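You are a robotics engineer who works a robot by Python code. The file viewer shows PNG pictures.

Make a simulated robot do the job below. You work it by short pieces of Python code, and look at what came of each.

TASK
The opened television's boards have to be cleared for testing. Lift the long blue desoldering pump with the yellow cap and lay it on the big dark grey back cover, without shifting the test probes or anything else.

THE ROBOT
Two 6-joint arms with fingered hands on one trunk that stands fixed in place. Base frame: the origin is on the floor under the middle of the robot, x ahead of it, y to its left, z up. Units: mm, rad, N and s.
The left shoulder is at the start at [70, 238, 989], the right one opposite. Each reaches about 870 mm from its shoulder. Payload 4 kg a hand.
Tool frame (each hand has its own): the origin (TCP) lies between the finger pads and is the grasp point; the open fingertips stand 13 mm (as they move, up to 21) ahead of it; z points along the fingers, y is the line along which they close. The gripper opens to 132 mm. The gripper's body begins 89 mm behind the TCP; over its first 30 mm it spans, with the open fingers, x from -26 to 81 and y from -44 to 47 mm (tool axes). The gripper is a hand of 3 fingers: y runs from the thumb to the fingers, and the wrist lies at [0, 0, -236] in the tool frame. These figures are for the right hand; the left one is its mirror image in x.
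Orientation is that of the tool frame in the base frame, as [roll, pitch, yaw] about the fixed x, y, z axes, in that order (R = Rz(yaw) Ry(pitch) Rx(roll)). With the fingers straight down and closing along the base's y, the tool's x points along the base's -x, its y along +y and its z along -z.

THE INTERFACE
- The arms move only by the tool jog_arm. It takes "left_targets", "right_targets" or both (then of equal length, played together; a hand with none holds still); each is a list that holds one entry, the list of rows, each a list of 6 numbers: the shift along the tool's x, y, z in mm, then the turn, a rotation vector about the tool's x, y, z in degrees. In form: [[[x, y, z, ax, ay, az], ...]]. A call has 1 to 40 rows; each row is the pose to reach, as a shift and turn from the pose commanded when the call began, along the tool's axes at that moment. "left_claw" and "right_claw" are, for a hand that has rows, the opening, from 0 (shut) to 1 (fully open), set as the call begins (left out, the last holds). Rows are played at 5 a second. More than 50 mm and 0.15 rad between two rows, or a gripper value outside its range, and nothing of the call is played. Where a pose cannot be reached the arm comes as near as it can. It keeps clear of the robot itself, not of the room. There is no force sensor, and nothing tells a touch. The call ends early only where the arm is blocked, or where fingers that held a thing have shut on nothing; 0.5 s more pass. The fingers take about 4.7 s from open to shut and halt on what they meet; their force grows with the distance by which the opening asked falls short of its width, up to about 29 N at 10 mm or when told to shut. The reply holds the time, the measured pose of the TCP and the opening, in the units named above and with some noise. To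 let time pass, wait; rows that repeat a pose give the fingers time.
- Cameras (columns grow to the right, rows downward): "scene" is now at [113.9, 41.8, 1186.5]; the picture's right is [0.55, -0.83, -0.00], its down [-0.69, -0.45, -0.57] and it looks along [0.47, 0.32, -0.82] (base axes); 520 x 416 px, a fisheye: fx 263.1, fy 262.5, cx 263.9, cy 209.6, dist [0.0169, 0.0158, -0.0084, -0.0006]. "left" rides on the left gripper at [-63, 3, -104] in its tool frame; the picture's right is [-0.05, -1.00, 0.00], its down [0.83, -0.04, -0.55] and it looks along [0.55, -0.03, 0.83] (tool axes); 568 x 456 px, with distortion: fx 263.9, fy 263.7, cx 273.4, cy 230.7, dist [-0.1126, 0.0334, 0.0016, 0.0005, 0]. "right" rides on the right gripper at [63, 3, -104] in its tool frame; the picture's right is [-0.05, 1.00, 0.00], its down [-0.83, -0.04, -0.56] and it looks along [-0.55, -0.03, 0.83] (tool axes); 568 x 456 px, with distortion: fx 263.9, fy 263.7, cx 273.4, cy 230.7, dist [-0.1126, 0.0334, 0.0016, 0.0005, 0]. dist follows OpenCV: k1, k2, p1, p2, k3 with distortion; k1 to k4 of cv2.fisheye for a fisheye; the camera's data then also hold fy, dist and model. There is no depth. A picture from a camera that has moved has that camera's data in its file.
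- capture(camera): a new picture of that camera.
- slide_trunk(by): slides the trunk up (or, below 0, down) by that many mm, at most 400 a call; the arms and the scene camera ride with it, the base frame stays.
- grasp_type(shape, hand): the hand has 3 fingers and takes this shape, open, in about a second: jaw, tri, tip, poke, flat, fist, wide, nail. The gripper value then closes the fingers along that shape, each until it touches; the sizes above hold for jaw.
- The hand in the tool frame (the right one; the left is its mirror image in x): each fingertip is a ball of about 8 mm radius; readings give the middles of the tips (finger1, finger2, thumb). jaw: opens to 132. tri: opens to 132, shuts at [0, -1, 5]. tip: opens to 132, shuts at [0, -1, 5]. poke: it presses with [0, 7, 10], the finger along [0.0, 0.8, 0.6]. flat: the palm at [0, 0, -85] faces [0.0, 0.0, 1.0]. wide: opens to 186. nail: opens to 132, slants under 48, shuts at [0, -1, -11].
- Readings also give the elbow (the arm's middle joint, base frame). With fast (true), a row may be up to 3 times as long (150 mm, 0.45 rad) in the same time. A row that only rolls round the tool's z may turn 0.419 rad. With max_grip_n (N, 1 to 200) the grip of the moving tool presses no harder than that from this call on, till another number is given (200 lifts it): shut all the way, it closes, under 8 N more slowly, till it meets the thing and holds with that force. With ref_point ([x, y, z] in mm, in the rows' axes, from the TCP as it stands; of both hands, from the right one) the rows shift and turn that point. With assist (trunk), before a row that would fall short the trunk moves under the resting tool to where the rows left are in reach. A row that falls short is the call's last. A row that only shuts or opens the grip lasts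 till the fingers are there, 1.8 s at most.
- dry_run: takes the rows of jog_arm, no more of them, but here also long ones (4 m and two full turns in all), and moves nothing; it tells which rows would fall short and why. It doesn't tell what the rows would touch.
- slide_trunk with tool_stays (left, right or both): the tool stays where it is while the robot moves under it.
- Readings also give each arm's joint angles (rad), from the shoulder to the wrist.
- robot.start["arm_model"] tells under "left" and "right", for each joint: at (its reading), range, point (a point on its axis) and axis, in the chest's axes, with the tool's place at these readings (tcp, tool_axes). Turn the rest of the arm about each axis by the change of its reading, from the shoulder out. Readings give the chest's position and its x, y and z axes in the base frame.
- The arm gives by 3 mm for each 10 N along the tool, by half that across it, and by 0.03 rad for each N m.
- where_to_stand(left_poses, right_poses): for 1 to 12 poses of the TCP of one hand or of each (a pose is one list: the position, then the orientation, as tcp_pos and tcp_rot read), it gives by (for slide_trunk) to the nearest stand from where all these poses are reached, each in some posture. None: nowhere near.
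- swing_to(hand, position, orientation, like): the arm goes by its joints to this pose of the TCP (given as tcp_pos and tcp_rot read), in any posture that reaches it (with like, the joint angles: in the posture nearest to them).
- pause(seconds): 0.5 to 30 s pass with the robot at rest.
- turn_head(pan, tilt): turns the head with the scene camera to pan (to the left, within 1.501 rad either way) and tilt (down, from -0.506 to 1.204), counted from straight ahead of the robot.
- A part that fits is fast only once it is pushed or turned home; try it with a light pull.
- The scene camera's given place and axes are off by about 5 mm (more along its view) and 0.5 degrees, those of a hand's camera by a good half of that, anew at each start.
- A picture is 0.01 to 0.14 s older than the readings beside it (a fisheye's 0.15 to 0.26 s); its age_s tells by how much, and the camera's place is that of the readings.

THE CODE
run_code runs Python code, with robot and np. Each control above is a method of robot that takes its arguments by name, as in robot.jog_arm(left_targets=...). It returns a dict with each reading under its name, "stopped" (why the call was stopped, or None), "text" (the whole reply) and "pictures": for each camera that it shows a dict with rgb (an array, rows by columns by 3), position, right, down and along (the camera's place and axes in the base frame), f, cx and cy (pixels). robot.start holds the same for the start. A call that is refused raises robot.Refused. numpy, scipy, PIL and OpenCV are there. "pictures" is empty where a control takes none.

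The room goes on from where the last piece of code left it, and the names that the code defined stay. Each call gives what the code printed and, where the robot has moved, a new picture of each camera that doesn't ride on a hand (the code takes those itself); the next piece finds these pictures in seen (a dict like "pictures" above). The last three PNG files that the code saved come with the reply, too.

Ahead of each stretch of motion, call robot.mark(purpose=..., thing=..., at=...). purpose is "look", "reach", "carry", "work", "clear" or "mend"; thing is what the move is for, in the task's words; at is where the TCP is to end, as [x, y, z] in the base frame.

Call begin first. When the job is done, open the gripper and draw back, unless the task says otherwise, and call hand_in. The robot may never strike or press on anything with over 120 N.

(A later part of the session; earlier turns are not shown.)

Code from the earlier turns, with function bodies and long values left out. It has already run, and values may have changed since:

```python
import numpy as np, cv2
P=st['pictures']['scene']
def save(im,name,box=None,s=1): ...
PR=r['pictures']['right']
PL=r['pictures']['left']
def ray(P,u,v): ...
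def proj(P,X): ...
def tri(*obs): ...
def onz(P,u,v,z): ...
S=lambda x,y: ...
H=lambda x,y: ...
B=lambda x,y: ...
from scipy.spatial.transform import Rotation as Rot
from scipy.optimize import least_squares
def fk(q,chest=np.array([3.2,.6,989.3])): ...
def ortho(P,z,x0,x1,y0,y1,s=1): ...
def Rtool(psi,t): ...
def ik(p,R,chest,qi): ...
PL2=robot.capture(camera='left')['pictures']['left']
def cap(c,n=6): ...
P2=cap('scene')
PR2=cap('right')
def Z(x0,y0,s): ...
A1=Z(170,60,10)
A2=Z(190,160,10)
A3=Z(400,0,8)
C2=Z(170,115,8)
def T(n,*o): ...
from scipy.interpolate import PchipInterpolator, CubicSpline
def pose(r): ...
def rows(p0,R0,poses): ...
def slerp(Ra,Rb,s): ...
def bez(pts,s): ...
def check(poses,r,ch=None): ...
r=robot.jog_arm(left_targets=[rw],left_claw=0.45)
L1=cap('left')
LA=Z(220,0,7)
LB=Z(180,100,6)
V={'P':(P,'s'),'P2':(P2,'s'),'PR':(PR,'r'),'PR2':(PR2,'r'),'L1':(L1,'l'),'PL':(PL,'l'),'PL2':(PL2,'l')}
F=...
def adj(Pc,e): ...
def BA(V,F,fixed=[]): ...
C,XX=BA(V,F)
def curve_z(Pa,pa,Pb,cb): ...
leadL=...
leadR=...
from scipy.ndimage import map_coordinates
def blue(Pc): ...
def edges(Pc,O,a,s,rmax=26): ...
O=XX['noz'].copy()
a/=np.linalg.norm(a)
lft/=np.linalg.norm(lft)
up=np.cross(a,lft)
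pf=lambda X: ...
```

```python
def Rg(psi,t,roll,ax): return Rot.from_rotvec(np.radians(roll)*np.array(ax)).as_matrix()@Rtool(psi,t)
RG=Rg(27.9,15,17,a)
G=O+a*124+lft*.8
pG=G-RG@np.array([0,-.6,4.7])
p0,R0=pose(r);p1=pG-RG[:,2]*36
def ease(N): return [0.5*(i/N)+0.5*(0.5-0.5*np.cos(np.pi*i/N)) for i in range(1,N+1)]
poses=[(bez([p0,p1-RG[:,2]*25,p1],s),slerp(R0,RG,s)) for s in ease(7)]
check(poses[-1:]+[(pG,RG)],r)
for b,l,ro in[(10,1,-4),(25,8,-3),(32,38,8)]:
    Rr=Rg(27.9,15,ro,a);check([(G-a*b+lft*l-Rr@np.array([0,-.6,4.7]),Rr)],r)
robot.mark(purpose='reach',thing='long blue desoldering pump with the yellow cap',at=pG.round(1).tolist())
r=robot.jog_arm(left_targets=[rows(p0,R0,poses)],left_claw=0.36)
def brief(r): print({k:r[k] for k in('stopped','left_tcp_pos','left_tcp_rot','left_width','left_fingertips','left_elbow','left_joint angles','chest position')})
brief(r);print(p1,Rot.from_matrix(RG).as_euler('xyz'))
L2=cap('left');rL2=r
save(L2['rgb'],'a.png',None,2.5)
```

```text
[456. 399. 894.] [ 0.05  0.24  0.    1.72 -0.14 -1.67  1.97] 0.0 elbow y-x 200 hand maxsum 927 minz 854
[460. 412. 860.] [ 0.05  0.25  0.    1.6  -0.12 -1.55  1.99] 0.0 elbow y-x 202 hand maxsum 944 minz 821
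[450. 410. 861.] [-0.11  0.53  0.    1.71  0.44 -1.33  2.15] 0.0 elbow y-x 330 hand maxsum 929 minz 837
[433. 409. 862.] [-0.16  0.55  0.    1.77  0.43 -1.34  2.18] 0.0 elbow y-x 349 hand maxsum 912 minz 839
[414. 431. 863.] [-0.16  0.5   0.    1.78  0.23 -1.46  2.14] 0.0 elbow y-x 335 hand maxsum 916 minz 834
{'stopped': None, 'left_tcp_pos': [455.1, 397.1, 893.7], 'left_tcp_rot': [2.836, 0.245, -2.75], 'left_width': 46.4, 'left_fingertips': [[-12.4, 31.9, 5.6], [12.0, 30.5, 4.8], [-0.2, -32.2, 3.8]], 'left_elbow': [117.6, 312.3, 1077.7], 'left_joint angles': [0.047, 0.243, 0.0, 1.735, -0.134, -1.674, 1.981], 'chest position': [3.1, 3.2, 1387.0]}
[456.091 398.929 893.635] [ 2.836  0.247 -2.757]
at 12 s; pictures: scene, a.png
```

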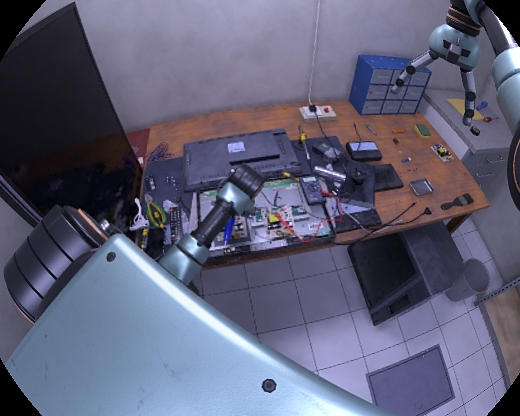

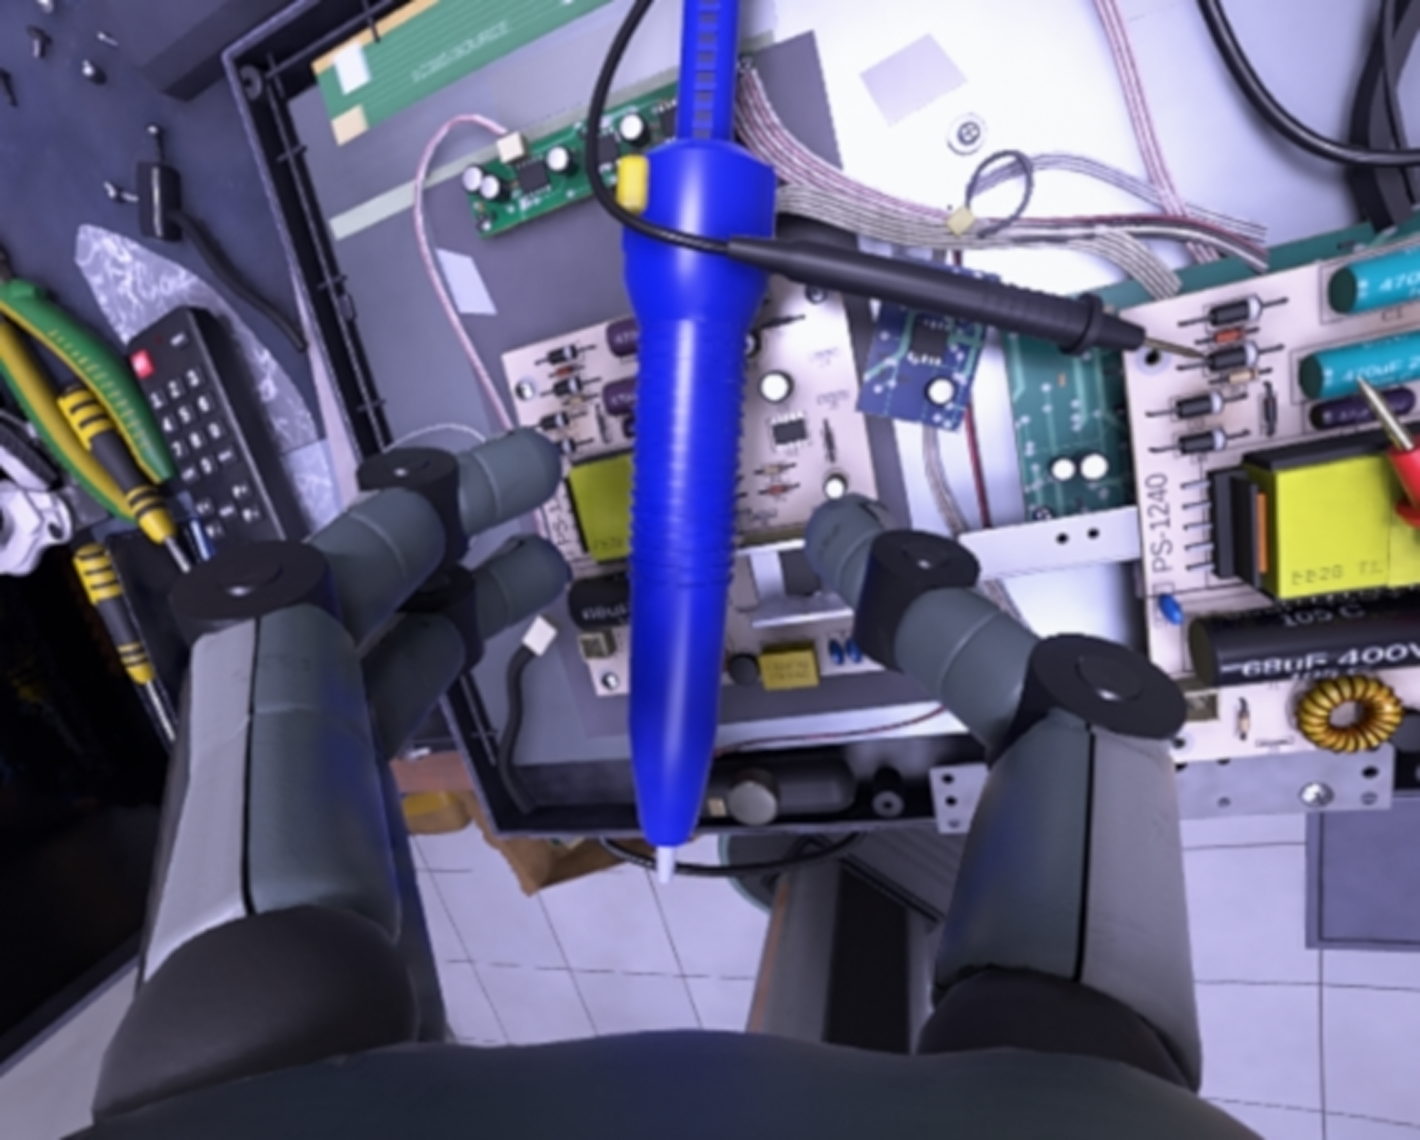

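```python
V['L2']=(L2,'l')
for n,p in dict(noz=(665,881),button=(631,181),plow=(1144,337),bNL=(597,696),bFL=(502,356),tNL=(588,562),sticker=(913,77),tie=(961,220),bluecap=(940,390),cap2=(775,385)).items(): F[n]['L2']=B(*p)
F['tail']={'L1':LA(423,673),'L2':B(727,247)}
F['nozb']={'L1':LB(473,1127),'L2':B(666,846)}
F['red']={'L1':B(30,324),'L2':B(141,364)}
F['c3']={'L1':B(531,156),'L2':B(559,158)}
F['c4']={'L1':B(934,402),'L2':B(1094,466)}
F['scr']={'L1':B(1078,623),'L2':B(1314,794)}
import io,contextlib
with contextlib.redirect_stdout(io.StringIO()) as o: C,XX=BA(V,F)
print('\n'.join(l for l in o.getvalue().split('\n') if l.split(' ')[0] in('noz','cap','button','plow','tail','tNL','label','red','scr','bFL') or l.strip().startswith('[')))
pT,RT=pose(r)
im=cv2.resize(L2['rgb'],None,fx=5,fy=5,interpolation=cv2.INTER_CUBIC)
for ft in r['left_fingertips']:
    X=pT+RT@np.array(ft)
    for Pc,col in((L2,(255,0,0)),(C['L2'],(0,255,0))):
        uv=proj(Pc,X)[0];rad=8*Pc['f']/np.linalg.norm(X-Pc['position'])
        cv2.circle(im,tuple(((uv+.5)*5).astype(int).tolist()),int(rad*5),col,1)
save(im,'a.png',(800,200,2000,1400))
O=XX['noz'].copy();a=XX['cap']-O;a/=np.linalg.norm(a);print(a)
lft=np.cross([0,0,1],a);lft/=np.linalg.norm(lft);up=np.cross(a,lft)
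for s in(35,60,90,110,124,140,200,210):
    A_=[];b_=[];ds=[]
    for v in('L1','L2'):
        e=edges(C[v],O,a,s,18);A_.append([e[2]@lft,e[2]@up]);b_.append((e[0]+e[1])/2);ds.append(e[1]-e[0])
    print(s,(O+a*s).round(1),np.array(b_).round(1),np.linalg.solve(A_,b_).round(1),np.round(ds,1))
print(G)
```

```text
[[-0.846 -1.96   8.699 -0.    -0.011 -0.002]
 [-0.954 -0.181  0.897 -0.003 -0.002  0.   ]
 [-0.858  0.763  1.433 -0.    -0.002 -0.001]]
noz [351.8 354.9 864.4] [2.  1.8 2. ] [0.5, 0.2, 0.5, 0.2]
cap [628.4 501.2 837.9] [2.4 2.5 2.8] [0.1, 0.3, 0.1]
button [504.4 449.5 863.2] [2.  1.8 2.2] [0.5, 0.4, 0.6, 0.4, 0.2]
plow [530.7 342.2 848.8] [1.9 1.7 2.1] [1.0, 1.0, 0.2, 0.3, 0.3]
bFL [446.2 480.9 825.7] [2.  1.9 2.3] [0.2, 0.1, 0.4, 0.4]
tNL [413.1 423.2 841.6] [2.  1.8 2.2] [0.7, 0.6, 0.6, 0.7]
label [744.8 618.4 836.1] [3.  3.3 3.3] [0.3, 0.3, 0.3]
tail [502.3 423.7 864.9] [2.  1.7 2.5] [0.0, 0.0]
red [363.6 630.4 819.7] [2.5 3.1 3.1] [0.1, 0.1]
scr [468.5 225.  829.8] [1.9 4.1 4.4] [0.3, 0.2]
[ 0.881  0.466 -0.084]
35 [382.7 371.2 861.4] [0.1 0.5] [0.1 1.4] [19.4 19.3]
60 [404.7 382.9 859.3] [0.4 0.4] [0.3 0.3] [22.9 22.6]
90 [431.1 396.8 856.8] [0.9 0.7] [ 0.9 -0.5] [24.1 23.8]
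110 [448.7 406.2 855.1] [0.7 0.8] [0.7 0.5] [23.2 23.4]
124 [461.  412.7 853.9] [1.1 1. ] [ 1.1 -0. ] [24.1 23.6]
140 [475.1 420.1 852.6] [1.2 1.1] [ 1.2 -0.4] [24.2 23.7]
200 [528.  448.1 847.5] [1.5 1. ] [ 1.5 -2. ] [12.4 12.1]
210 [536.8 452.8 846.7] [1.5 1. ] [ 1.5 -2. ] [12.4 12.1]
[460.543 413.304 855.814]
at 12 s; pictures: a.png
```

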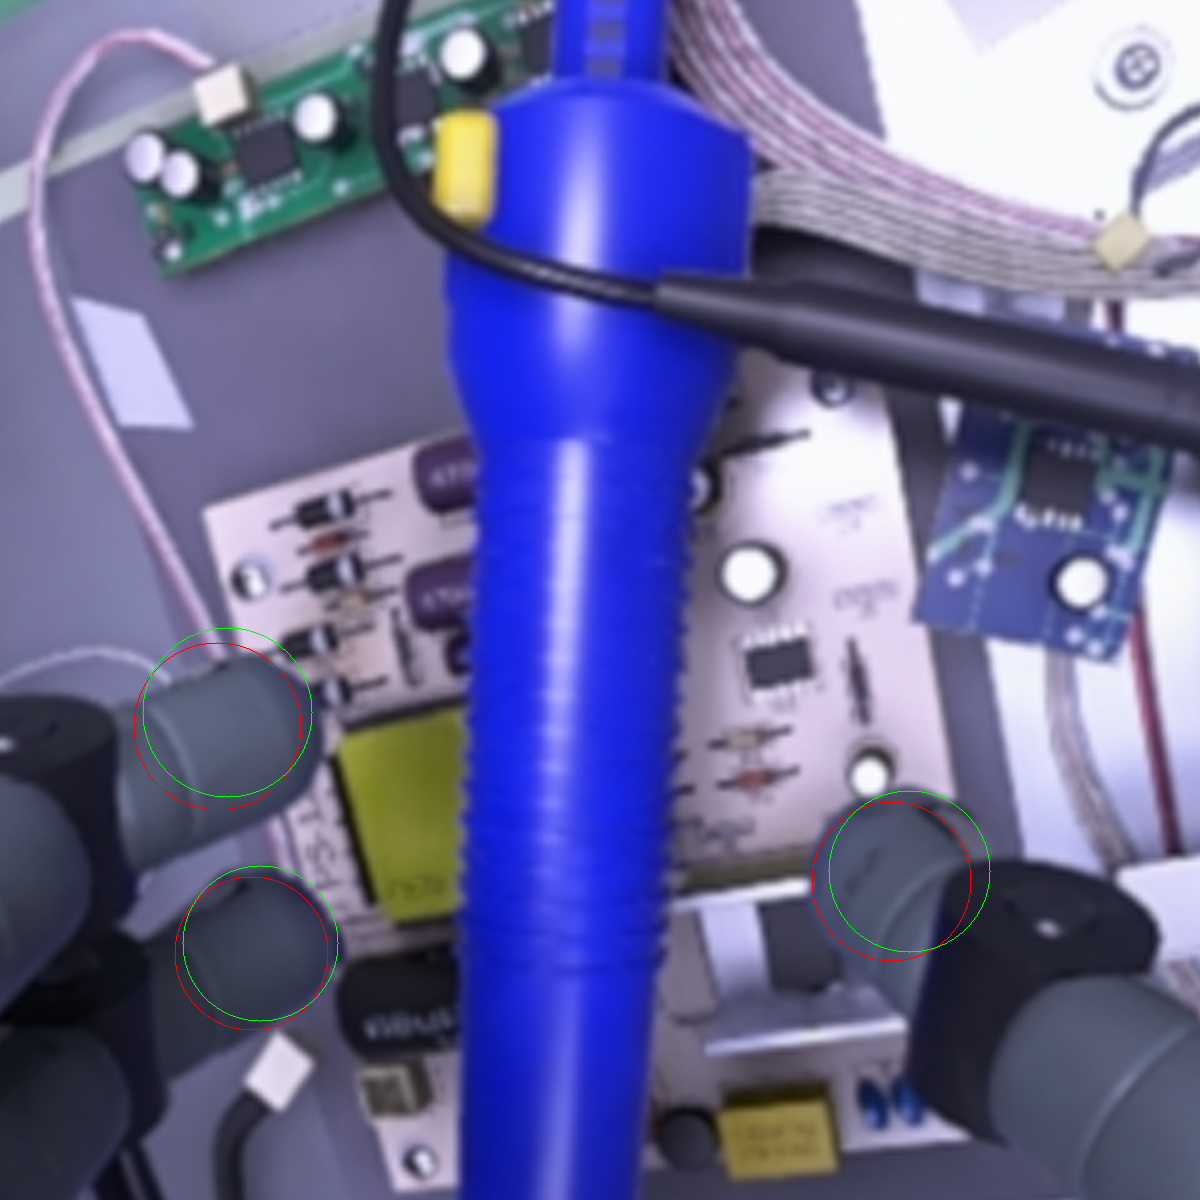

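```python
G=np.array([460.7,413.2,854.5]);TIP=np.array([0,-.6,4.7])
p0,R0=pose(r);pG=G-RG@TIP
poses=[(p0+(pG-p0)*s,slerp(R0,RG,s)) for s in(.25,.5,.72,.89,1)]
robot.mark(purpose='reach',thing='long blue desoldering pump with the yellow cap',at=pG.round(1).tolist())
r=robot.jog_arm(left_targets=[rows(p0,R0,poses)]);brief(r);print(pG)
L3=cap('left',3);save(L3['rgb'],'a.png',None,2);rL3=r
if r['stopped'] is None and np.linalg.norm(pose(r)[0]-pG)<3:
    r=robot.jog_arm(left_targets=[[[0]*6]],left_claw=0,max_grip_n=15);brief(r)
    L4=cap('left',3);save(L4['rgb'],'b.png',None,2);rL4=r
```

```text
{'stopped': None, 'left_tcp_pos': [460.0, 410.6, 860.3], 'left_tcp_rot': [2.839, 0.242, -2.76], 'left_width': 46.4, 'left_fingertips': [[-12.4, 31.9, 5.6], [12.0, 30.5, 4.8], [-0.2, -32.2, 3.8]], 'left_elbow': [118.9, 321.8, 1080.6], 'left_joint angles': [0.054, 0.26, 0.0, 1.607, -0.113, -1.553, 1.988], 'chest position': [3.1, 3.4, 1387.0]}
[459.96  411.995 859.022]
{'stopped': None, 'left_tcp_pos': [459.7, 410.4, 860.0], 'left_tcp_rot': [2.839, 0.242, -2.76], 'left_width': 20.2, 'left_fingertips': [[-12.6, 18.3, 4.6], [12.5, 15.9, 5.5], [0.2, -17.5, 4.1]], 'left_elbow': [118.9, 321.8, 1080.6], 'left_joint angles': [0.054, 0.26, 0.0, 1.607, -0.113, -1.553, 1.988], 'chest position': [3.2, 3.4, 1387.0]}
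at 16 s; pictures: scene, a.png, b.png
```

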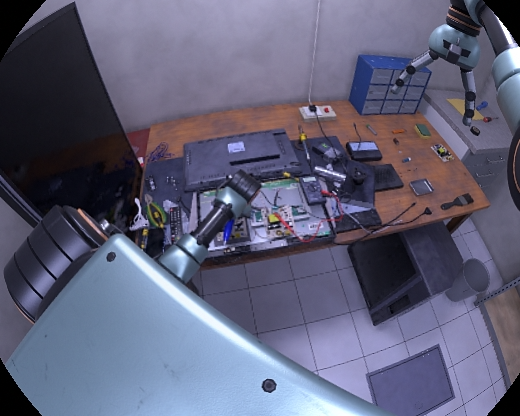

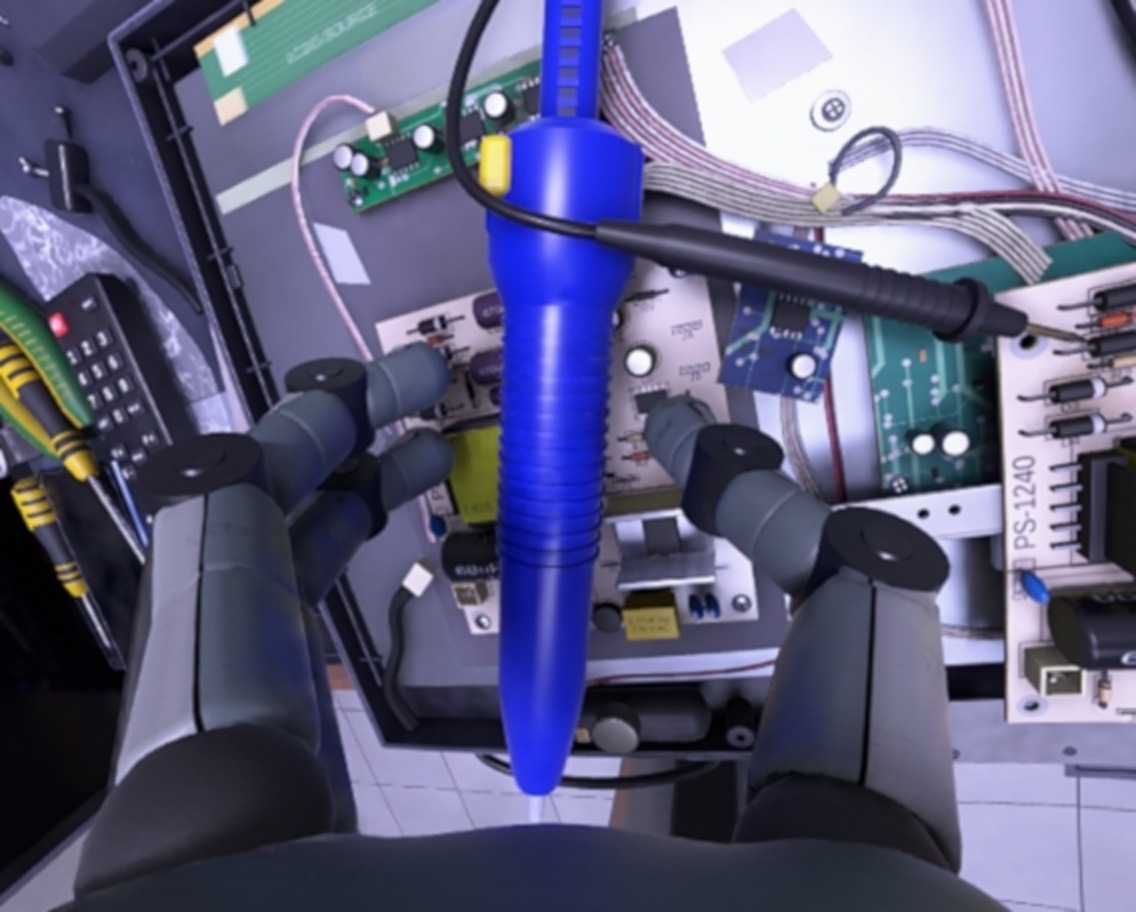

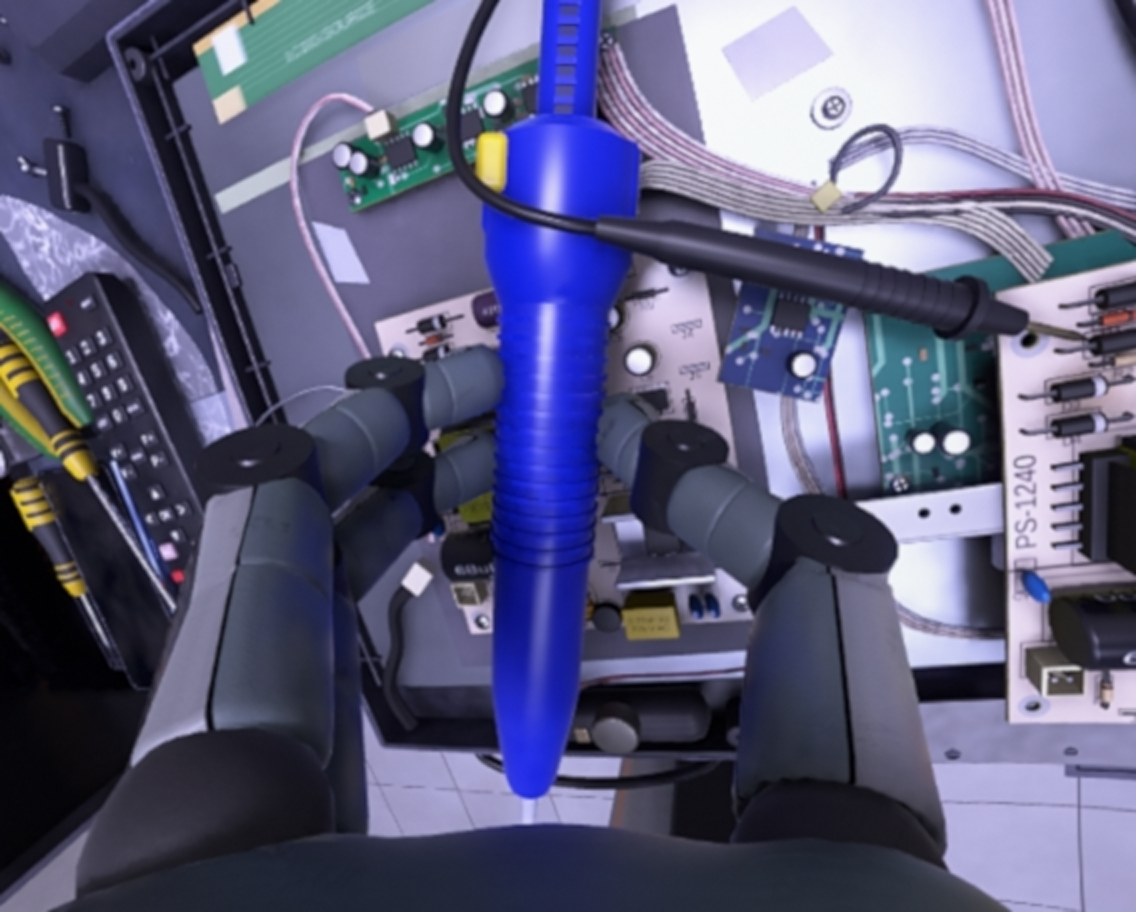

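```python
g3=cv2.cvtColor(L3['rgb'],cv2.COLOR_RGB2GRAY);g4=cv2.cvtColor(L4['rgb'],cv2.COLOR_RGB2GRAY)
pts=dict(tail=(665,235),mid=(760,262),guard=(975,305),ptip=(1030,326),lead=(456,90),lead2=(470,30),button=(495,165),tie=(826,198),bcap=(802,365),cap2=(640,360),c3=(426,137),hole=(1026,345),noz=(537,790),plunger=(570,60))
p=np.float32([H(*v) for v in pts.values()])[:,None]
q,_,_=cv2.calcOpticalFlowPyrLK(g3,g4,p,None,winSize=(17,17),maxLevel=1)
for n,d in zip(pts,(q-p)[:,0]): print(n,d.round(2))
d=np.clip(128+3*(L4['rgb'].astype(int)-L3['rgb']),0,255).astype(np.uint8)
save(d,'a.png',(180,0,568,260),3.5)
save(np.vstack([L3['rgb'][30:160,200:380],L4['rgb'][30:160,200:380]]),'b.png',None,5)
```

```text
tail [ 0.37 -1.64]
mid [-2.98 -2.24]
guard [ 0.37 -1.24]
ptip [ 0.58 -0.94]
lead [ 0.17 -0.94]
lead2 [0.02 0.12]
button [-1.55 -6.82]
tie [ 0.12 -0.97]
bcap [ 0.08 -0.5 ]
cap2 [-0.12 -0.48]
c3 [-0.4  -0.74]
hole [ 0.42 -0.73]
noz [-3.47  1.42]
plunger [-1.23 -1.09]
at 16 s; pictures: a.png, b.png
```

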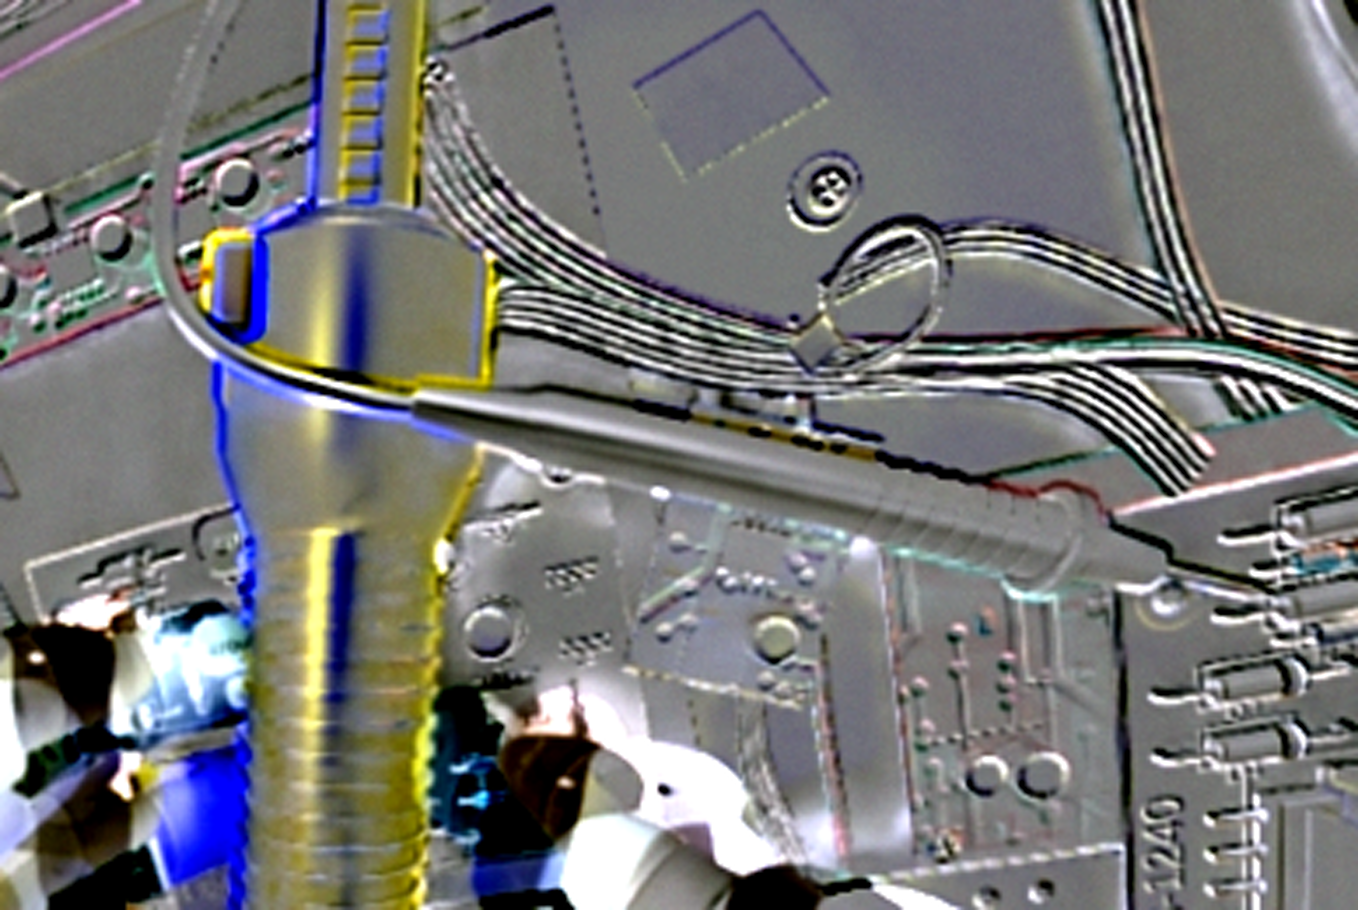

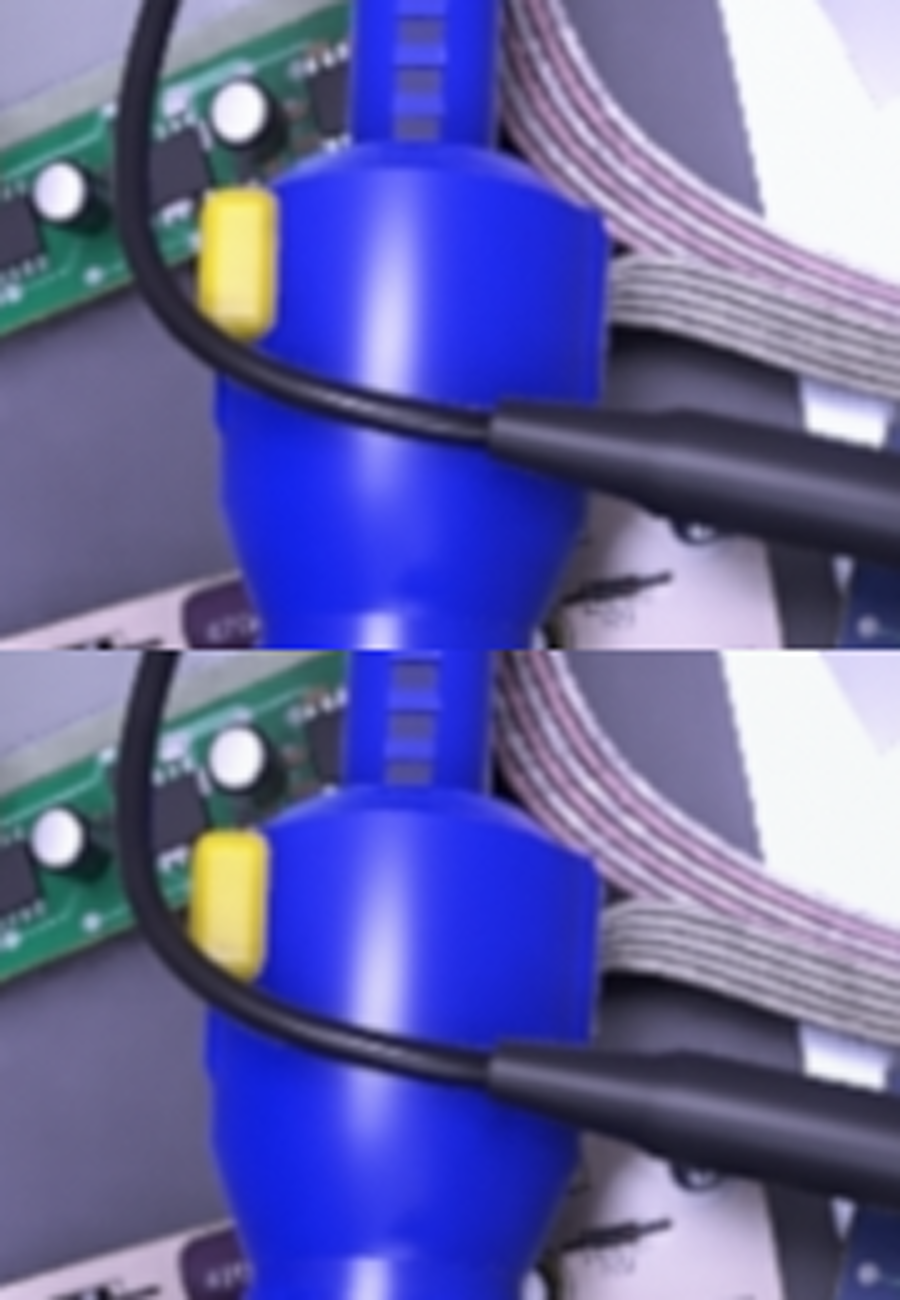

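```python
p0,R0=pose(r);pH,RH=p0.copy(),R0.copy()
AX=np.array([0,-.2,5.5])   # pump axis point in the tool frame
G0=pH+RH@AX
def held(b,l,u,ro):
    R=Rot.from_rotvec(np.radians(ro)*a).as_matrix()@RH
    return G0-a*b+lft*l+up*u-R@AX,R
poses=[held(*v) for v in[(0,.3,0,-3),(0,.8,0,-7),(.5,1.4,0,-11),(1,2,0,-15),(2.5,2.6,0,-18),(5,3.3,0,-20),(8.5,4.1,.2,-20),(12,5,.4,-20)]]
check(poses[-1:],r)
robot.mark(purpose='carry',thing='long blue desoldering pump with the yellow cap',at=[648,635,857])
r=robot.jog_arm(left_targets=[rows(p0,R0,poses)]);brief(r);print(poses[-1][0],Rot.from_matrix(poses[-1][1]).as_euler('xyz'))
L5=cap('left',3);save(L5['rgb'],'a.png',None,2);rL5=r
print('expected if still',[(n,(proj(L5,XX[n])[0]*2+.5).round()) for n in('tail','plow','tie','cap2')])
```

```text
[446. 411. 862.] [-0.11  0.53  0.    1.72  0.43 -1.34  2.15] 0.0 elbow y-x 332 hand maxsum 927 minz 838
{'stopped': None, 'left_tcp_pos': [447.2, 413.5, 860.8], 'left_tcp_rot': [-3.088, 0.268, -2.643], 'left_width': 20.6, 'left_fingertips': [[-12.2, 17.2, 5.3], [12.2, 15.6, 4.3], [0.2, -17.5, 4.1]], 'left_elbow': [67.9, 403.2, 1113.0], 'left_joint angles': [-0.117, 0.541, 0.0, 1.726, 0.433, -1.332, 2.152], 'chest position': [2.7, 3.3, 1387.0]}
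[445.994 410.836 861.556] [-3.085  0.258 -2.641]
expected if still [('tail', array([637., 186.])), ('plow', array([934., 284.])), ('tie', array([775., 179.])), ('cap2', array([626., 320.]))]
at 17 s; pictures: scene, a.png
```

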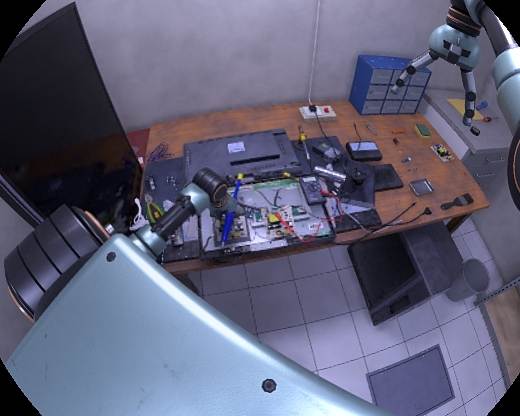

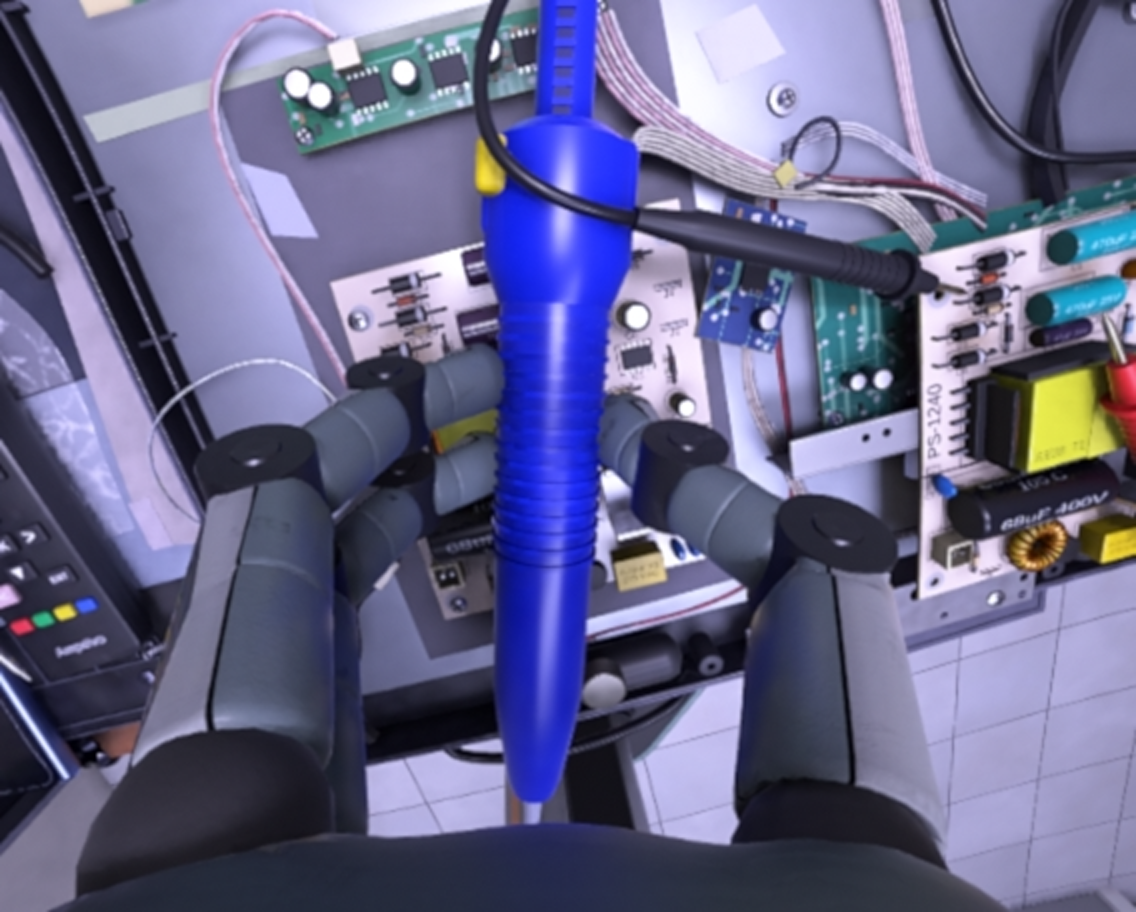

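```python
L5=cap('left',6);P5=cap('scene',6);PR5=cap('right',6)
lead0=np.array([[526.6,354.2,849],[516.5,384.7,855.5],[507.5,410.1,862],[502.3,423.2,865.5],[498.4,435.3,868],[497.2,446,867],[500.4,455.5,864.5],[509.4,462.8,863],[522.6,468.9,858],[538.4,469.8,854],[552.7,464.2,855.5]])-[0,-.4,1]
im=cv2.resize(L5['rgb'],None,fx=5,fy=5,interpolation=cv2.INTER_CUBIC)
for uv in proj(L5,lead0): cv2.circle(im,tuple(((uv+.5)*5).astype(int).tolist()),5,(255,0,0),-1)
save(im,'a.png',(1100,0,2600,1100))
save(np.vstack([PR2['rgb'][0:100,330:540],PR5['rgb'][0:100,330:540]]),'b.png',None,6.5)
save(np.vstack([P2['rgb'][165:235,215:345],P5['rgb'][165:235,215:345]]),'c.png',None,9)
```

```text
at 17 s; pictures: a.png, b.png, c.png
```

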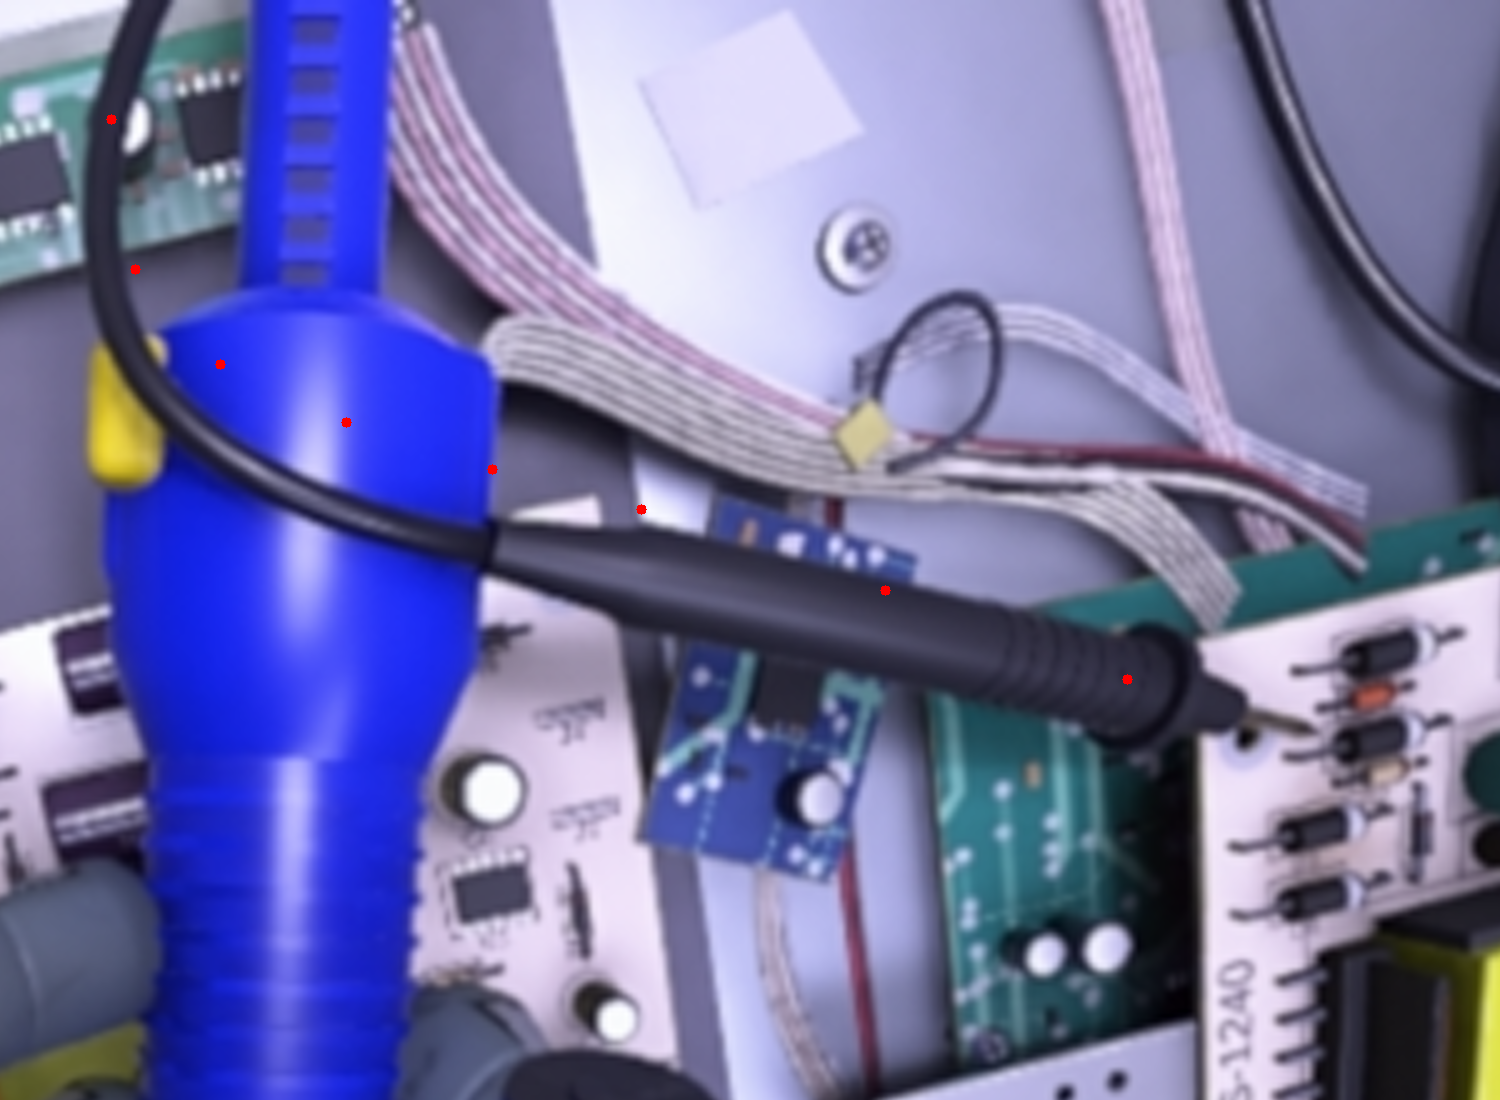

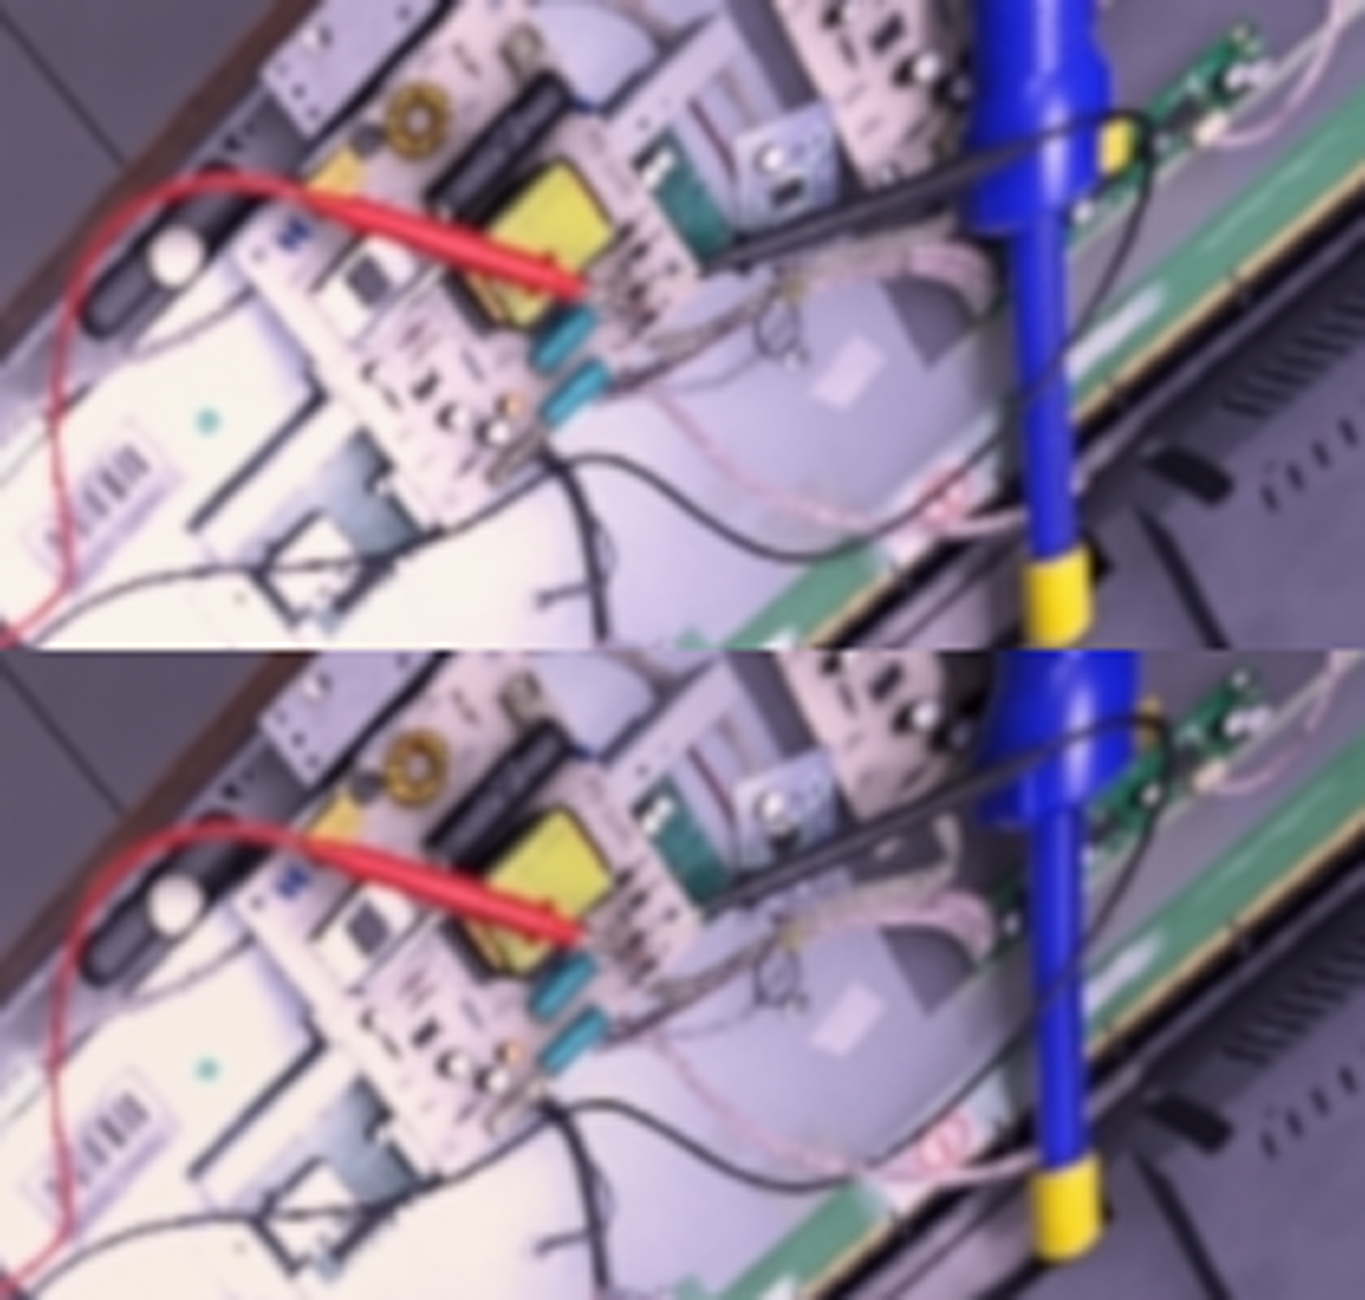

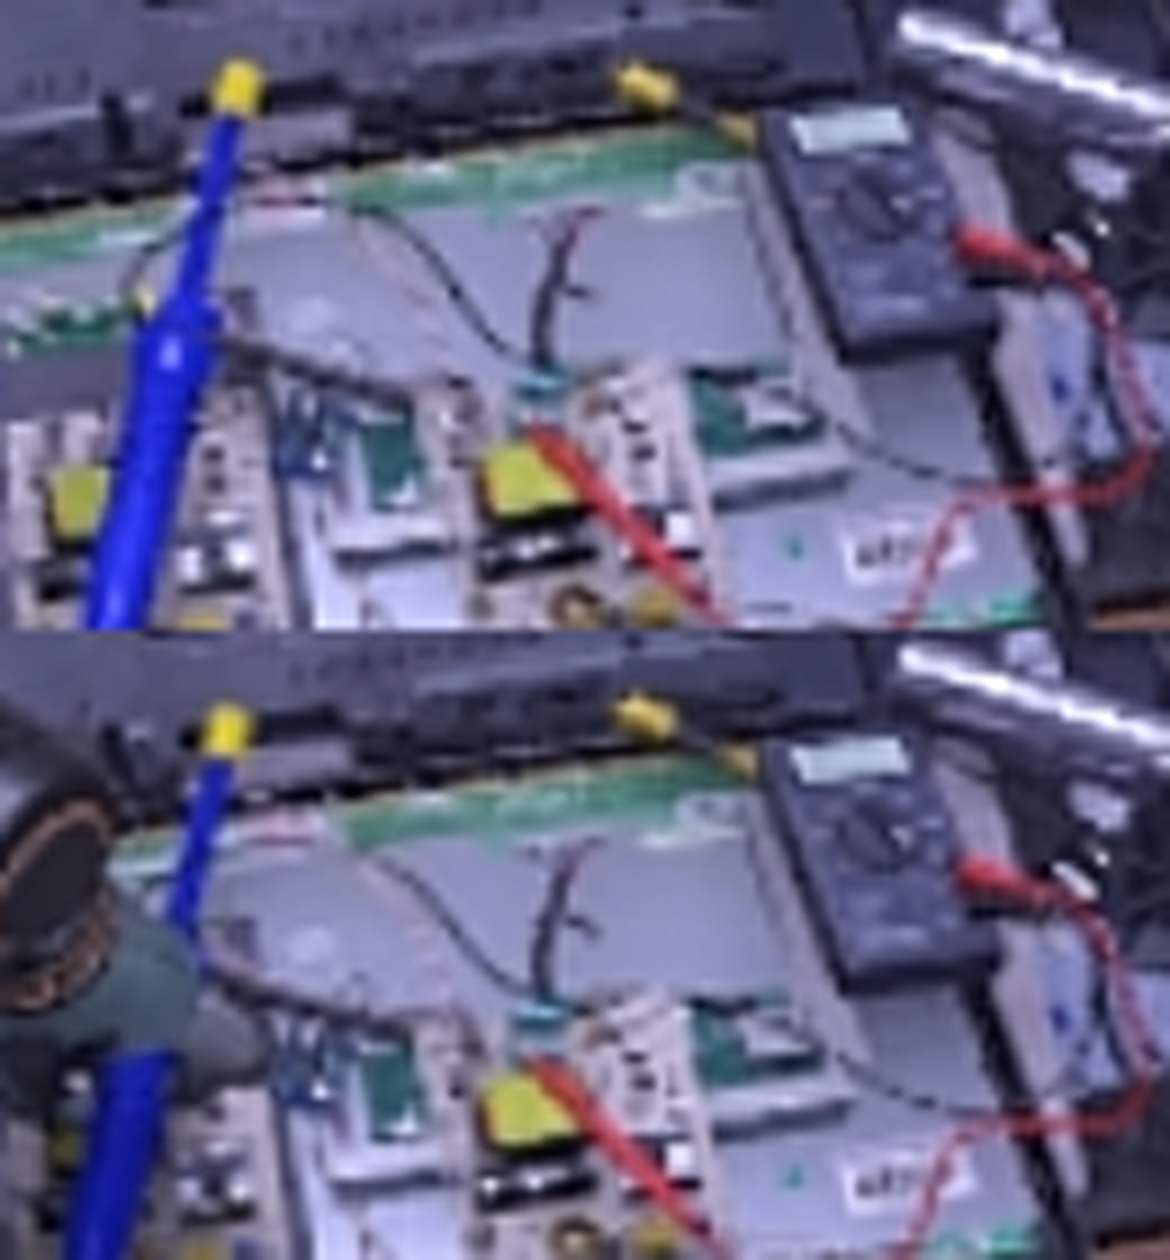

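```python
def curve_best(Pa,pa,Pb,cb,z0=800,z1=900):
    cb=np.array(cb);t=np.arange(len(cb));cc=CubicSpline(t,cb)(np.linspace(0,t[-1],1500));out=[]
    for p in pa:
        o,dd=ray(Pa,*p);zs=np.arange(z0,z1,.5);Xs=o+dd*((zs-o[2])/dd[2])[:,None];uv=proj(Pb,Xs)
        d=np.linalg.norm(uv[:,None]-cc[None],axis=2).min(1);i=d.argmin();ok=zs[d<d[i]+.6]
        print(Xs[i].round(1),pf(Xs[i]),round(d[i],1),ok.min(),ok.max());out.append(Xs[i])
    return out
print('white wire');curve_best(L5,[H(320,383),H(270,362),H(215,372),H(165,410),H(150,455)],C['L1'],[B(475,428),B(445,400),B(400,386),B(355,398),B(325,430),B(316,470)])
print('cover');
for n,p1_,p2_ in[('rib top',A1(465,213),A2(400,160)),('slot top',A1(428,213),A2(375,158)),('slot bot',A1(437,293),A2(380,215)),('stepL top',A1(473,105),A2(400,25)),('stepL bot',A1(490,148),A2(412,55)),('hole',A1(70,303),A2(115,228))]:
    X,e=tri((C['P'],*p1_),(C['P2'],*p2_));print(n,X,e,'u,v',round((X[0]-X[1])/2**.5),round((X[0]+X[1])/2**.5))
X,e=tri((C['P2'],*Z(215,165,9)(228,730-630)),(C['PR2'],*Z(330,0,6.5)(1066,1210-650)));print('cap now',X,e,pf(X),(X[0]-X[1])/2**.5,(X[0]+X[1])/2**.5)
L5z=lambda x,y:Z(220,0,5)(x,y)
print('lead now');curve_best(L5,[L5z(492,545),L5z(330,505),L5z(200,440),L5z(130,350),L5z(102,220),L5z(125,70)],C['PR2'],[Z(330,0,6.5)(x,y-650) for x,y in[(705,912),(850,843),(1020,760),(1090,727),(1135,720),(1165,745),(1165,810),(1125,900),(1055,985)]],840,890)
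pT,RT=pose(r);print(pf(pT+RT@AX))
```

```text
white wire
[412.5 476.8 800. ] [115.6  79.3 -54.8] 1.7 800.0 805.5
[410.8 494.7 800. ] [122.5  96.  -54.2] 0.3 800.0 805.5
[412.1 496.3 833.5] [121.6  96.8 -20.7] 0.0 827.5 839.0
[422.9 479.9 887. ] [119.   77.3  32.8] 0.0 882.5 891.0
[364.9 516.2 810.5] [ 91.2 136.5 -46.4] 0.0 806.5 815.0
cover
rib top [601.4 536.5 836.5] [0.2, 0.2] u,v 46 805
slot top [596.4 545.4 836.8] [0.2, 0.2] u,v 36 807
slot bot [587.6 538.  816.6] [0.4, 0.4] u,v 35 796
stepL top [657.9 583.1 836.8] [0.6, 0.6] u,v 53 878
stepL bot [656.8 577.5 823.6] [0.4, 0.4] u,v 56 873
hole [516.6 610.4 833. ] [0.1, 0.1] u,v -66 797
cap now [616.3 496.5 844. ] [1.5, 1.5] [300.6   1.5   5. ] 84.71139238614836 786.86842610439
lead now
[491.7 423.7 889.5] [153.2  -4.6  38.2] 0.3 886.5 889.5
[490.1 433.8 879.5] [157.3   5.   28.5] 0.0 877.0 881.0
[490.4 444.4 872. ] [163.2  14.3  21.5] 0.0 870.5 873.0
[493.8 452.4 869.5] [170.   19.8  19.5] 0.0 868.5 870.5
[500.9 458.8 868.5] [179.4  22.2  19.3] 0.1 867.0 869.5
[511.  462.7 867.5] [190.2  20.8  19.2] 0.0 865.5 869.5
[113.5   6.7   0.7]
at 17 s; pictures: none, as the robot has not moved
```

```python
p0,R0=pose(r);pH,RH=p0.copy(),R0.copy();G0=pH+RH@AX
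def held2(l,u,yaw,ro):
    R=Rot.from_rotvec(np.radians(yaw)*up).as_matrix()@Rot.from_rotvec(np.radians(ro)*a).as_matrix()@RH
    return G0+lft*l+up*u-R@AX,R
def side(l): return held2(l,min(1.5,l/6),-10.8*l/48,10*max(0,(l-8)/40))
poses=[side(l) for l in(1.5,4,7,10.5,14,17.5,21,24)]
check([poses[-1],side(48)],r)
r=robot.jog_arm(left_targets=[rows(p0,R0,poses)]);brief(r);print(poses[-1][0],Rot.from_matrix(poses[-1][1]).as_euler('xyz'))
def show(name='a.png'):
    L=cap('left',4)
    im=cv2.resize(L['rgb'],None,fx=2.5,fy=2.5,interpolation=cv2.INTER_CUBIC)
    for uv in proj(L,lead0): cv2.circle(im,tuple(((uv+.5)*2.5).astype(int).tolist()),3,(255,0,0),-1)
    save(im,name);return L
L6=show();PR6=cap('right',4)
save(np.vstack([PR2['rgb'][0:110,350:560],PR6['rgb'][0:110,350:560]]),'b.png',None,5)
```

```text
[436. 435. 862.] [-0.14  0.59  0.    1.72  0.45 -1.32  2.05] 0.0 elbow y-x 355 hand maxsum 949 minz 842
[425. 455. 862.] [-0.17  0.62  0.    1.73  0.41 -1.32  1.96] 0.0 elbow y-x 369 hand maxsum 966 minz 835
{'stopped': None, 'left_tcp_pos': [436.1, 434.4, 861.4], 'left_tcp_rot': [3.139, 0.265, -2.757], 'left_width': 20.1, 'left_fingertips': [[-11.7, 18.4, 4.8], [12.5, 17.0, 4.0], [0.2, -17.5, 4.1]], 'left_elbow': [59.0, 420.8, 1122.3], 'left_joint angles': [-0.147, 0.602, 0.0, 1.728, 0.466, -1.318, 2.061], 'chest position': [2.8, 3.9, 1387.0]}
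[436.192 434.622 862.314] [ 3.131  0.268 -2.76 ]
at 19 s; pictures: scene, a.png, b.png
```

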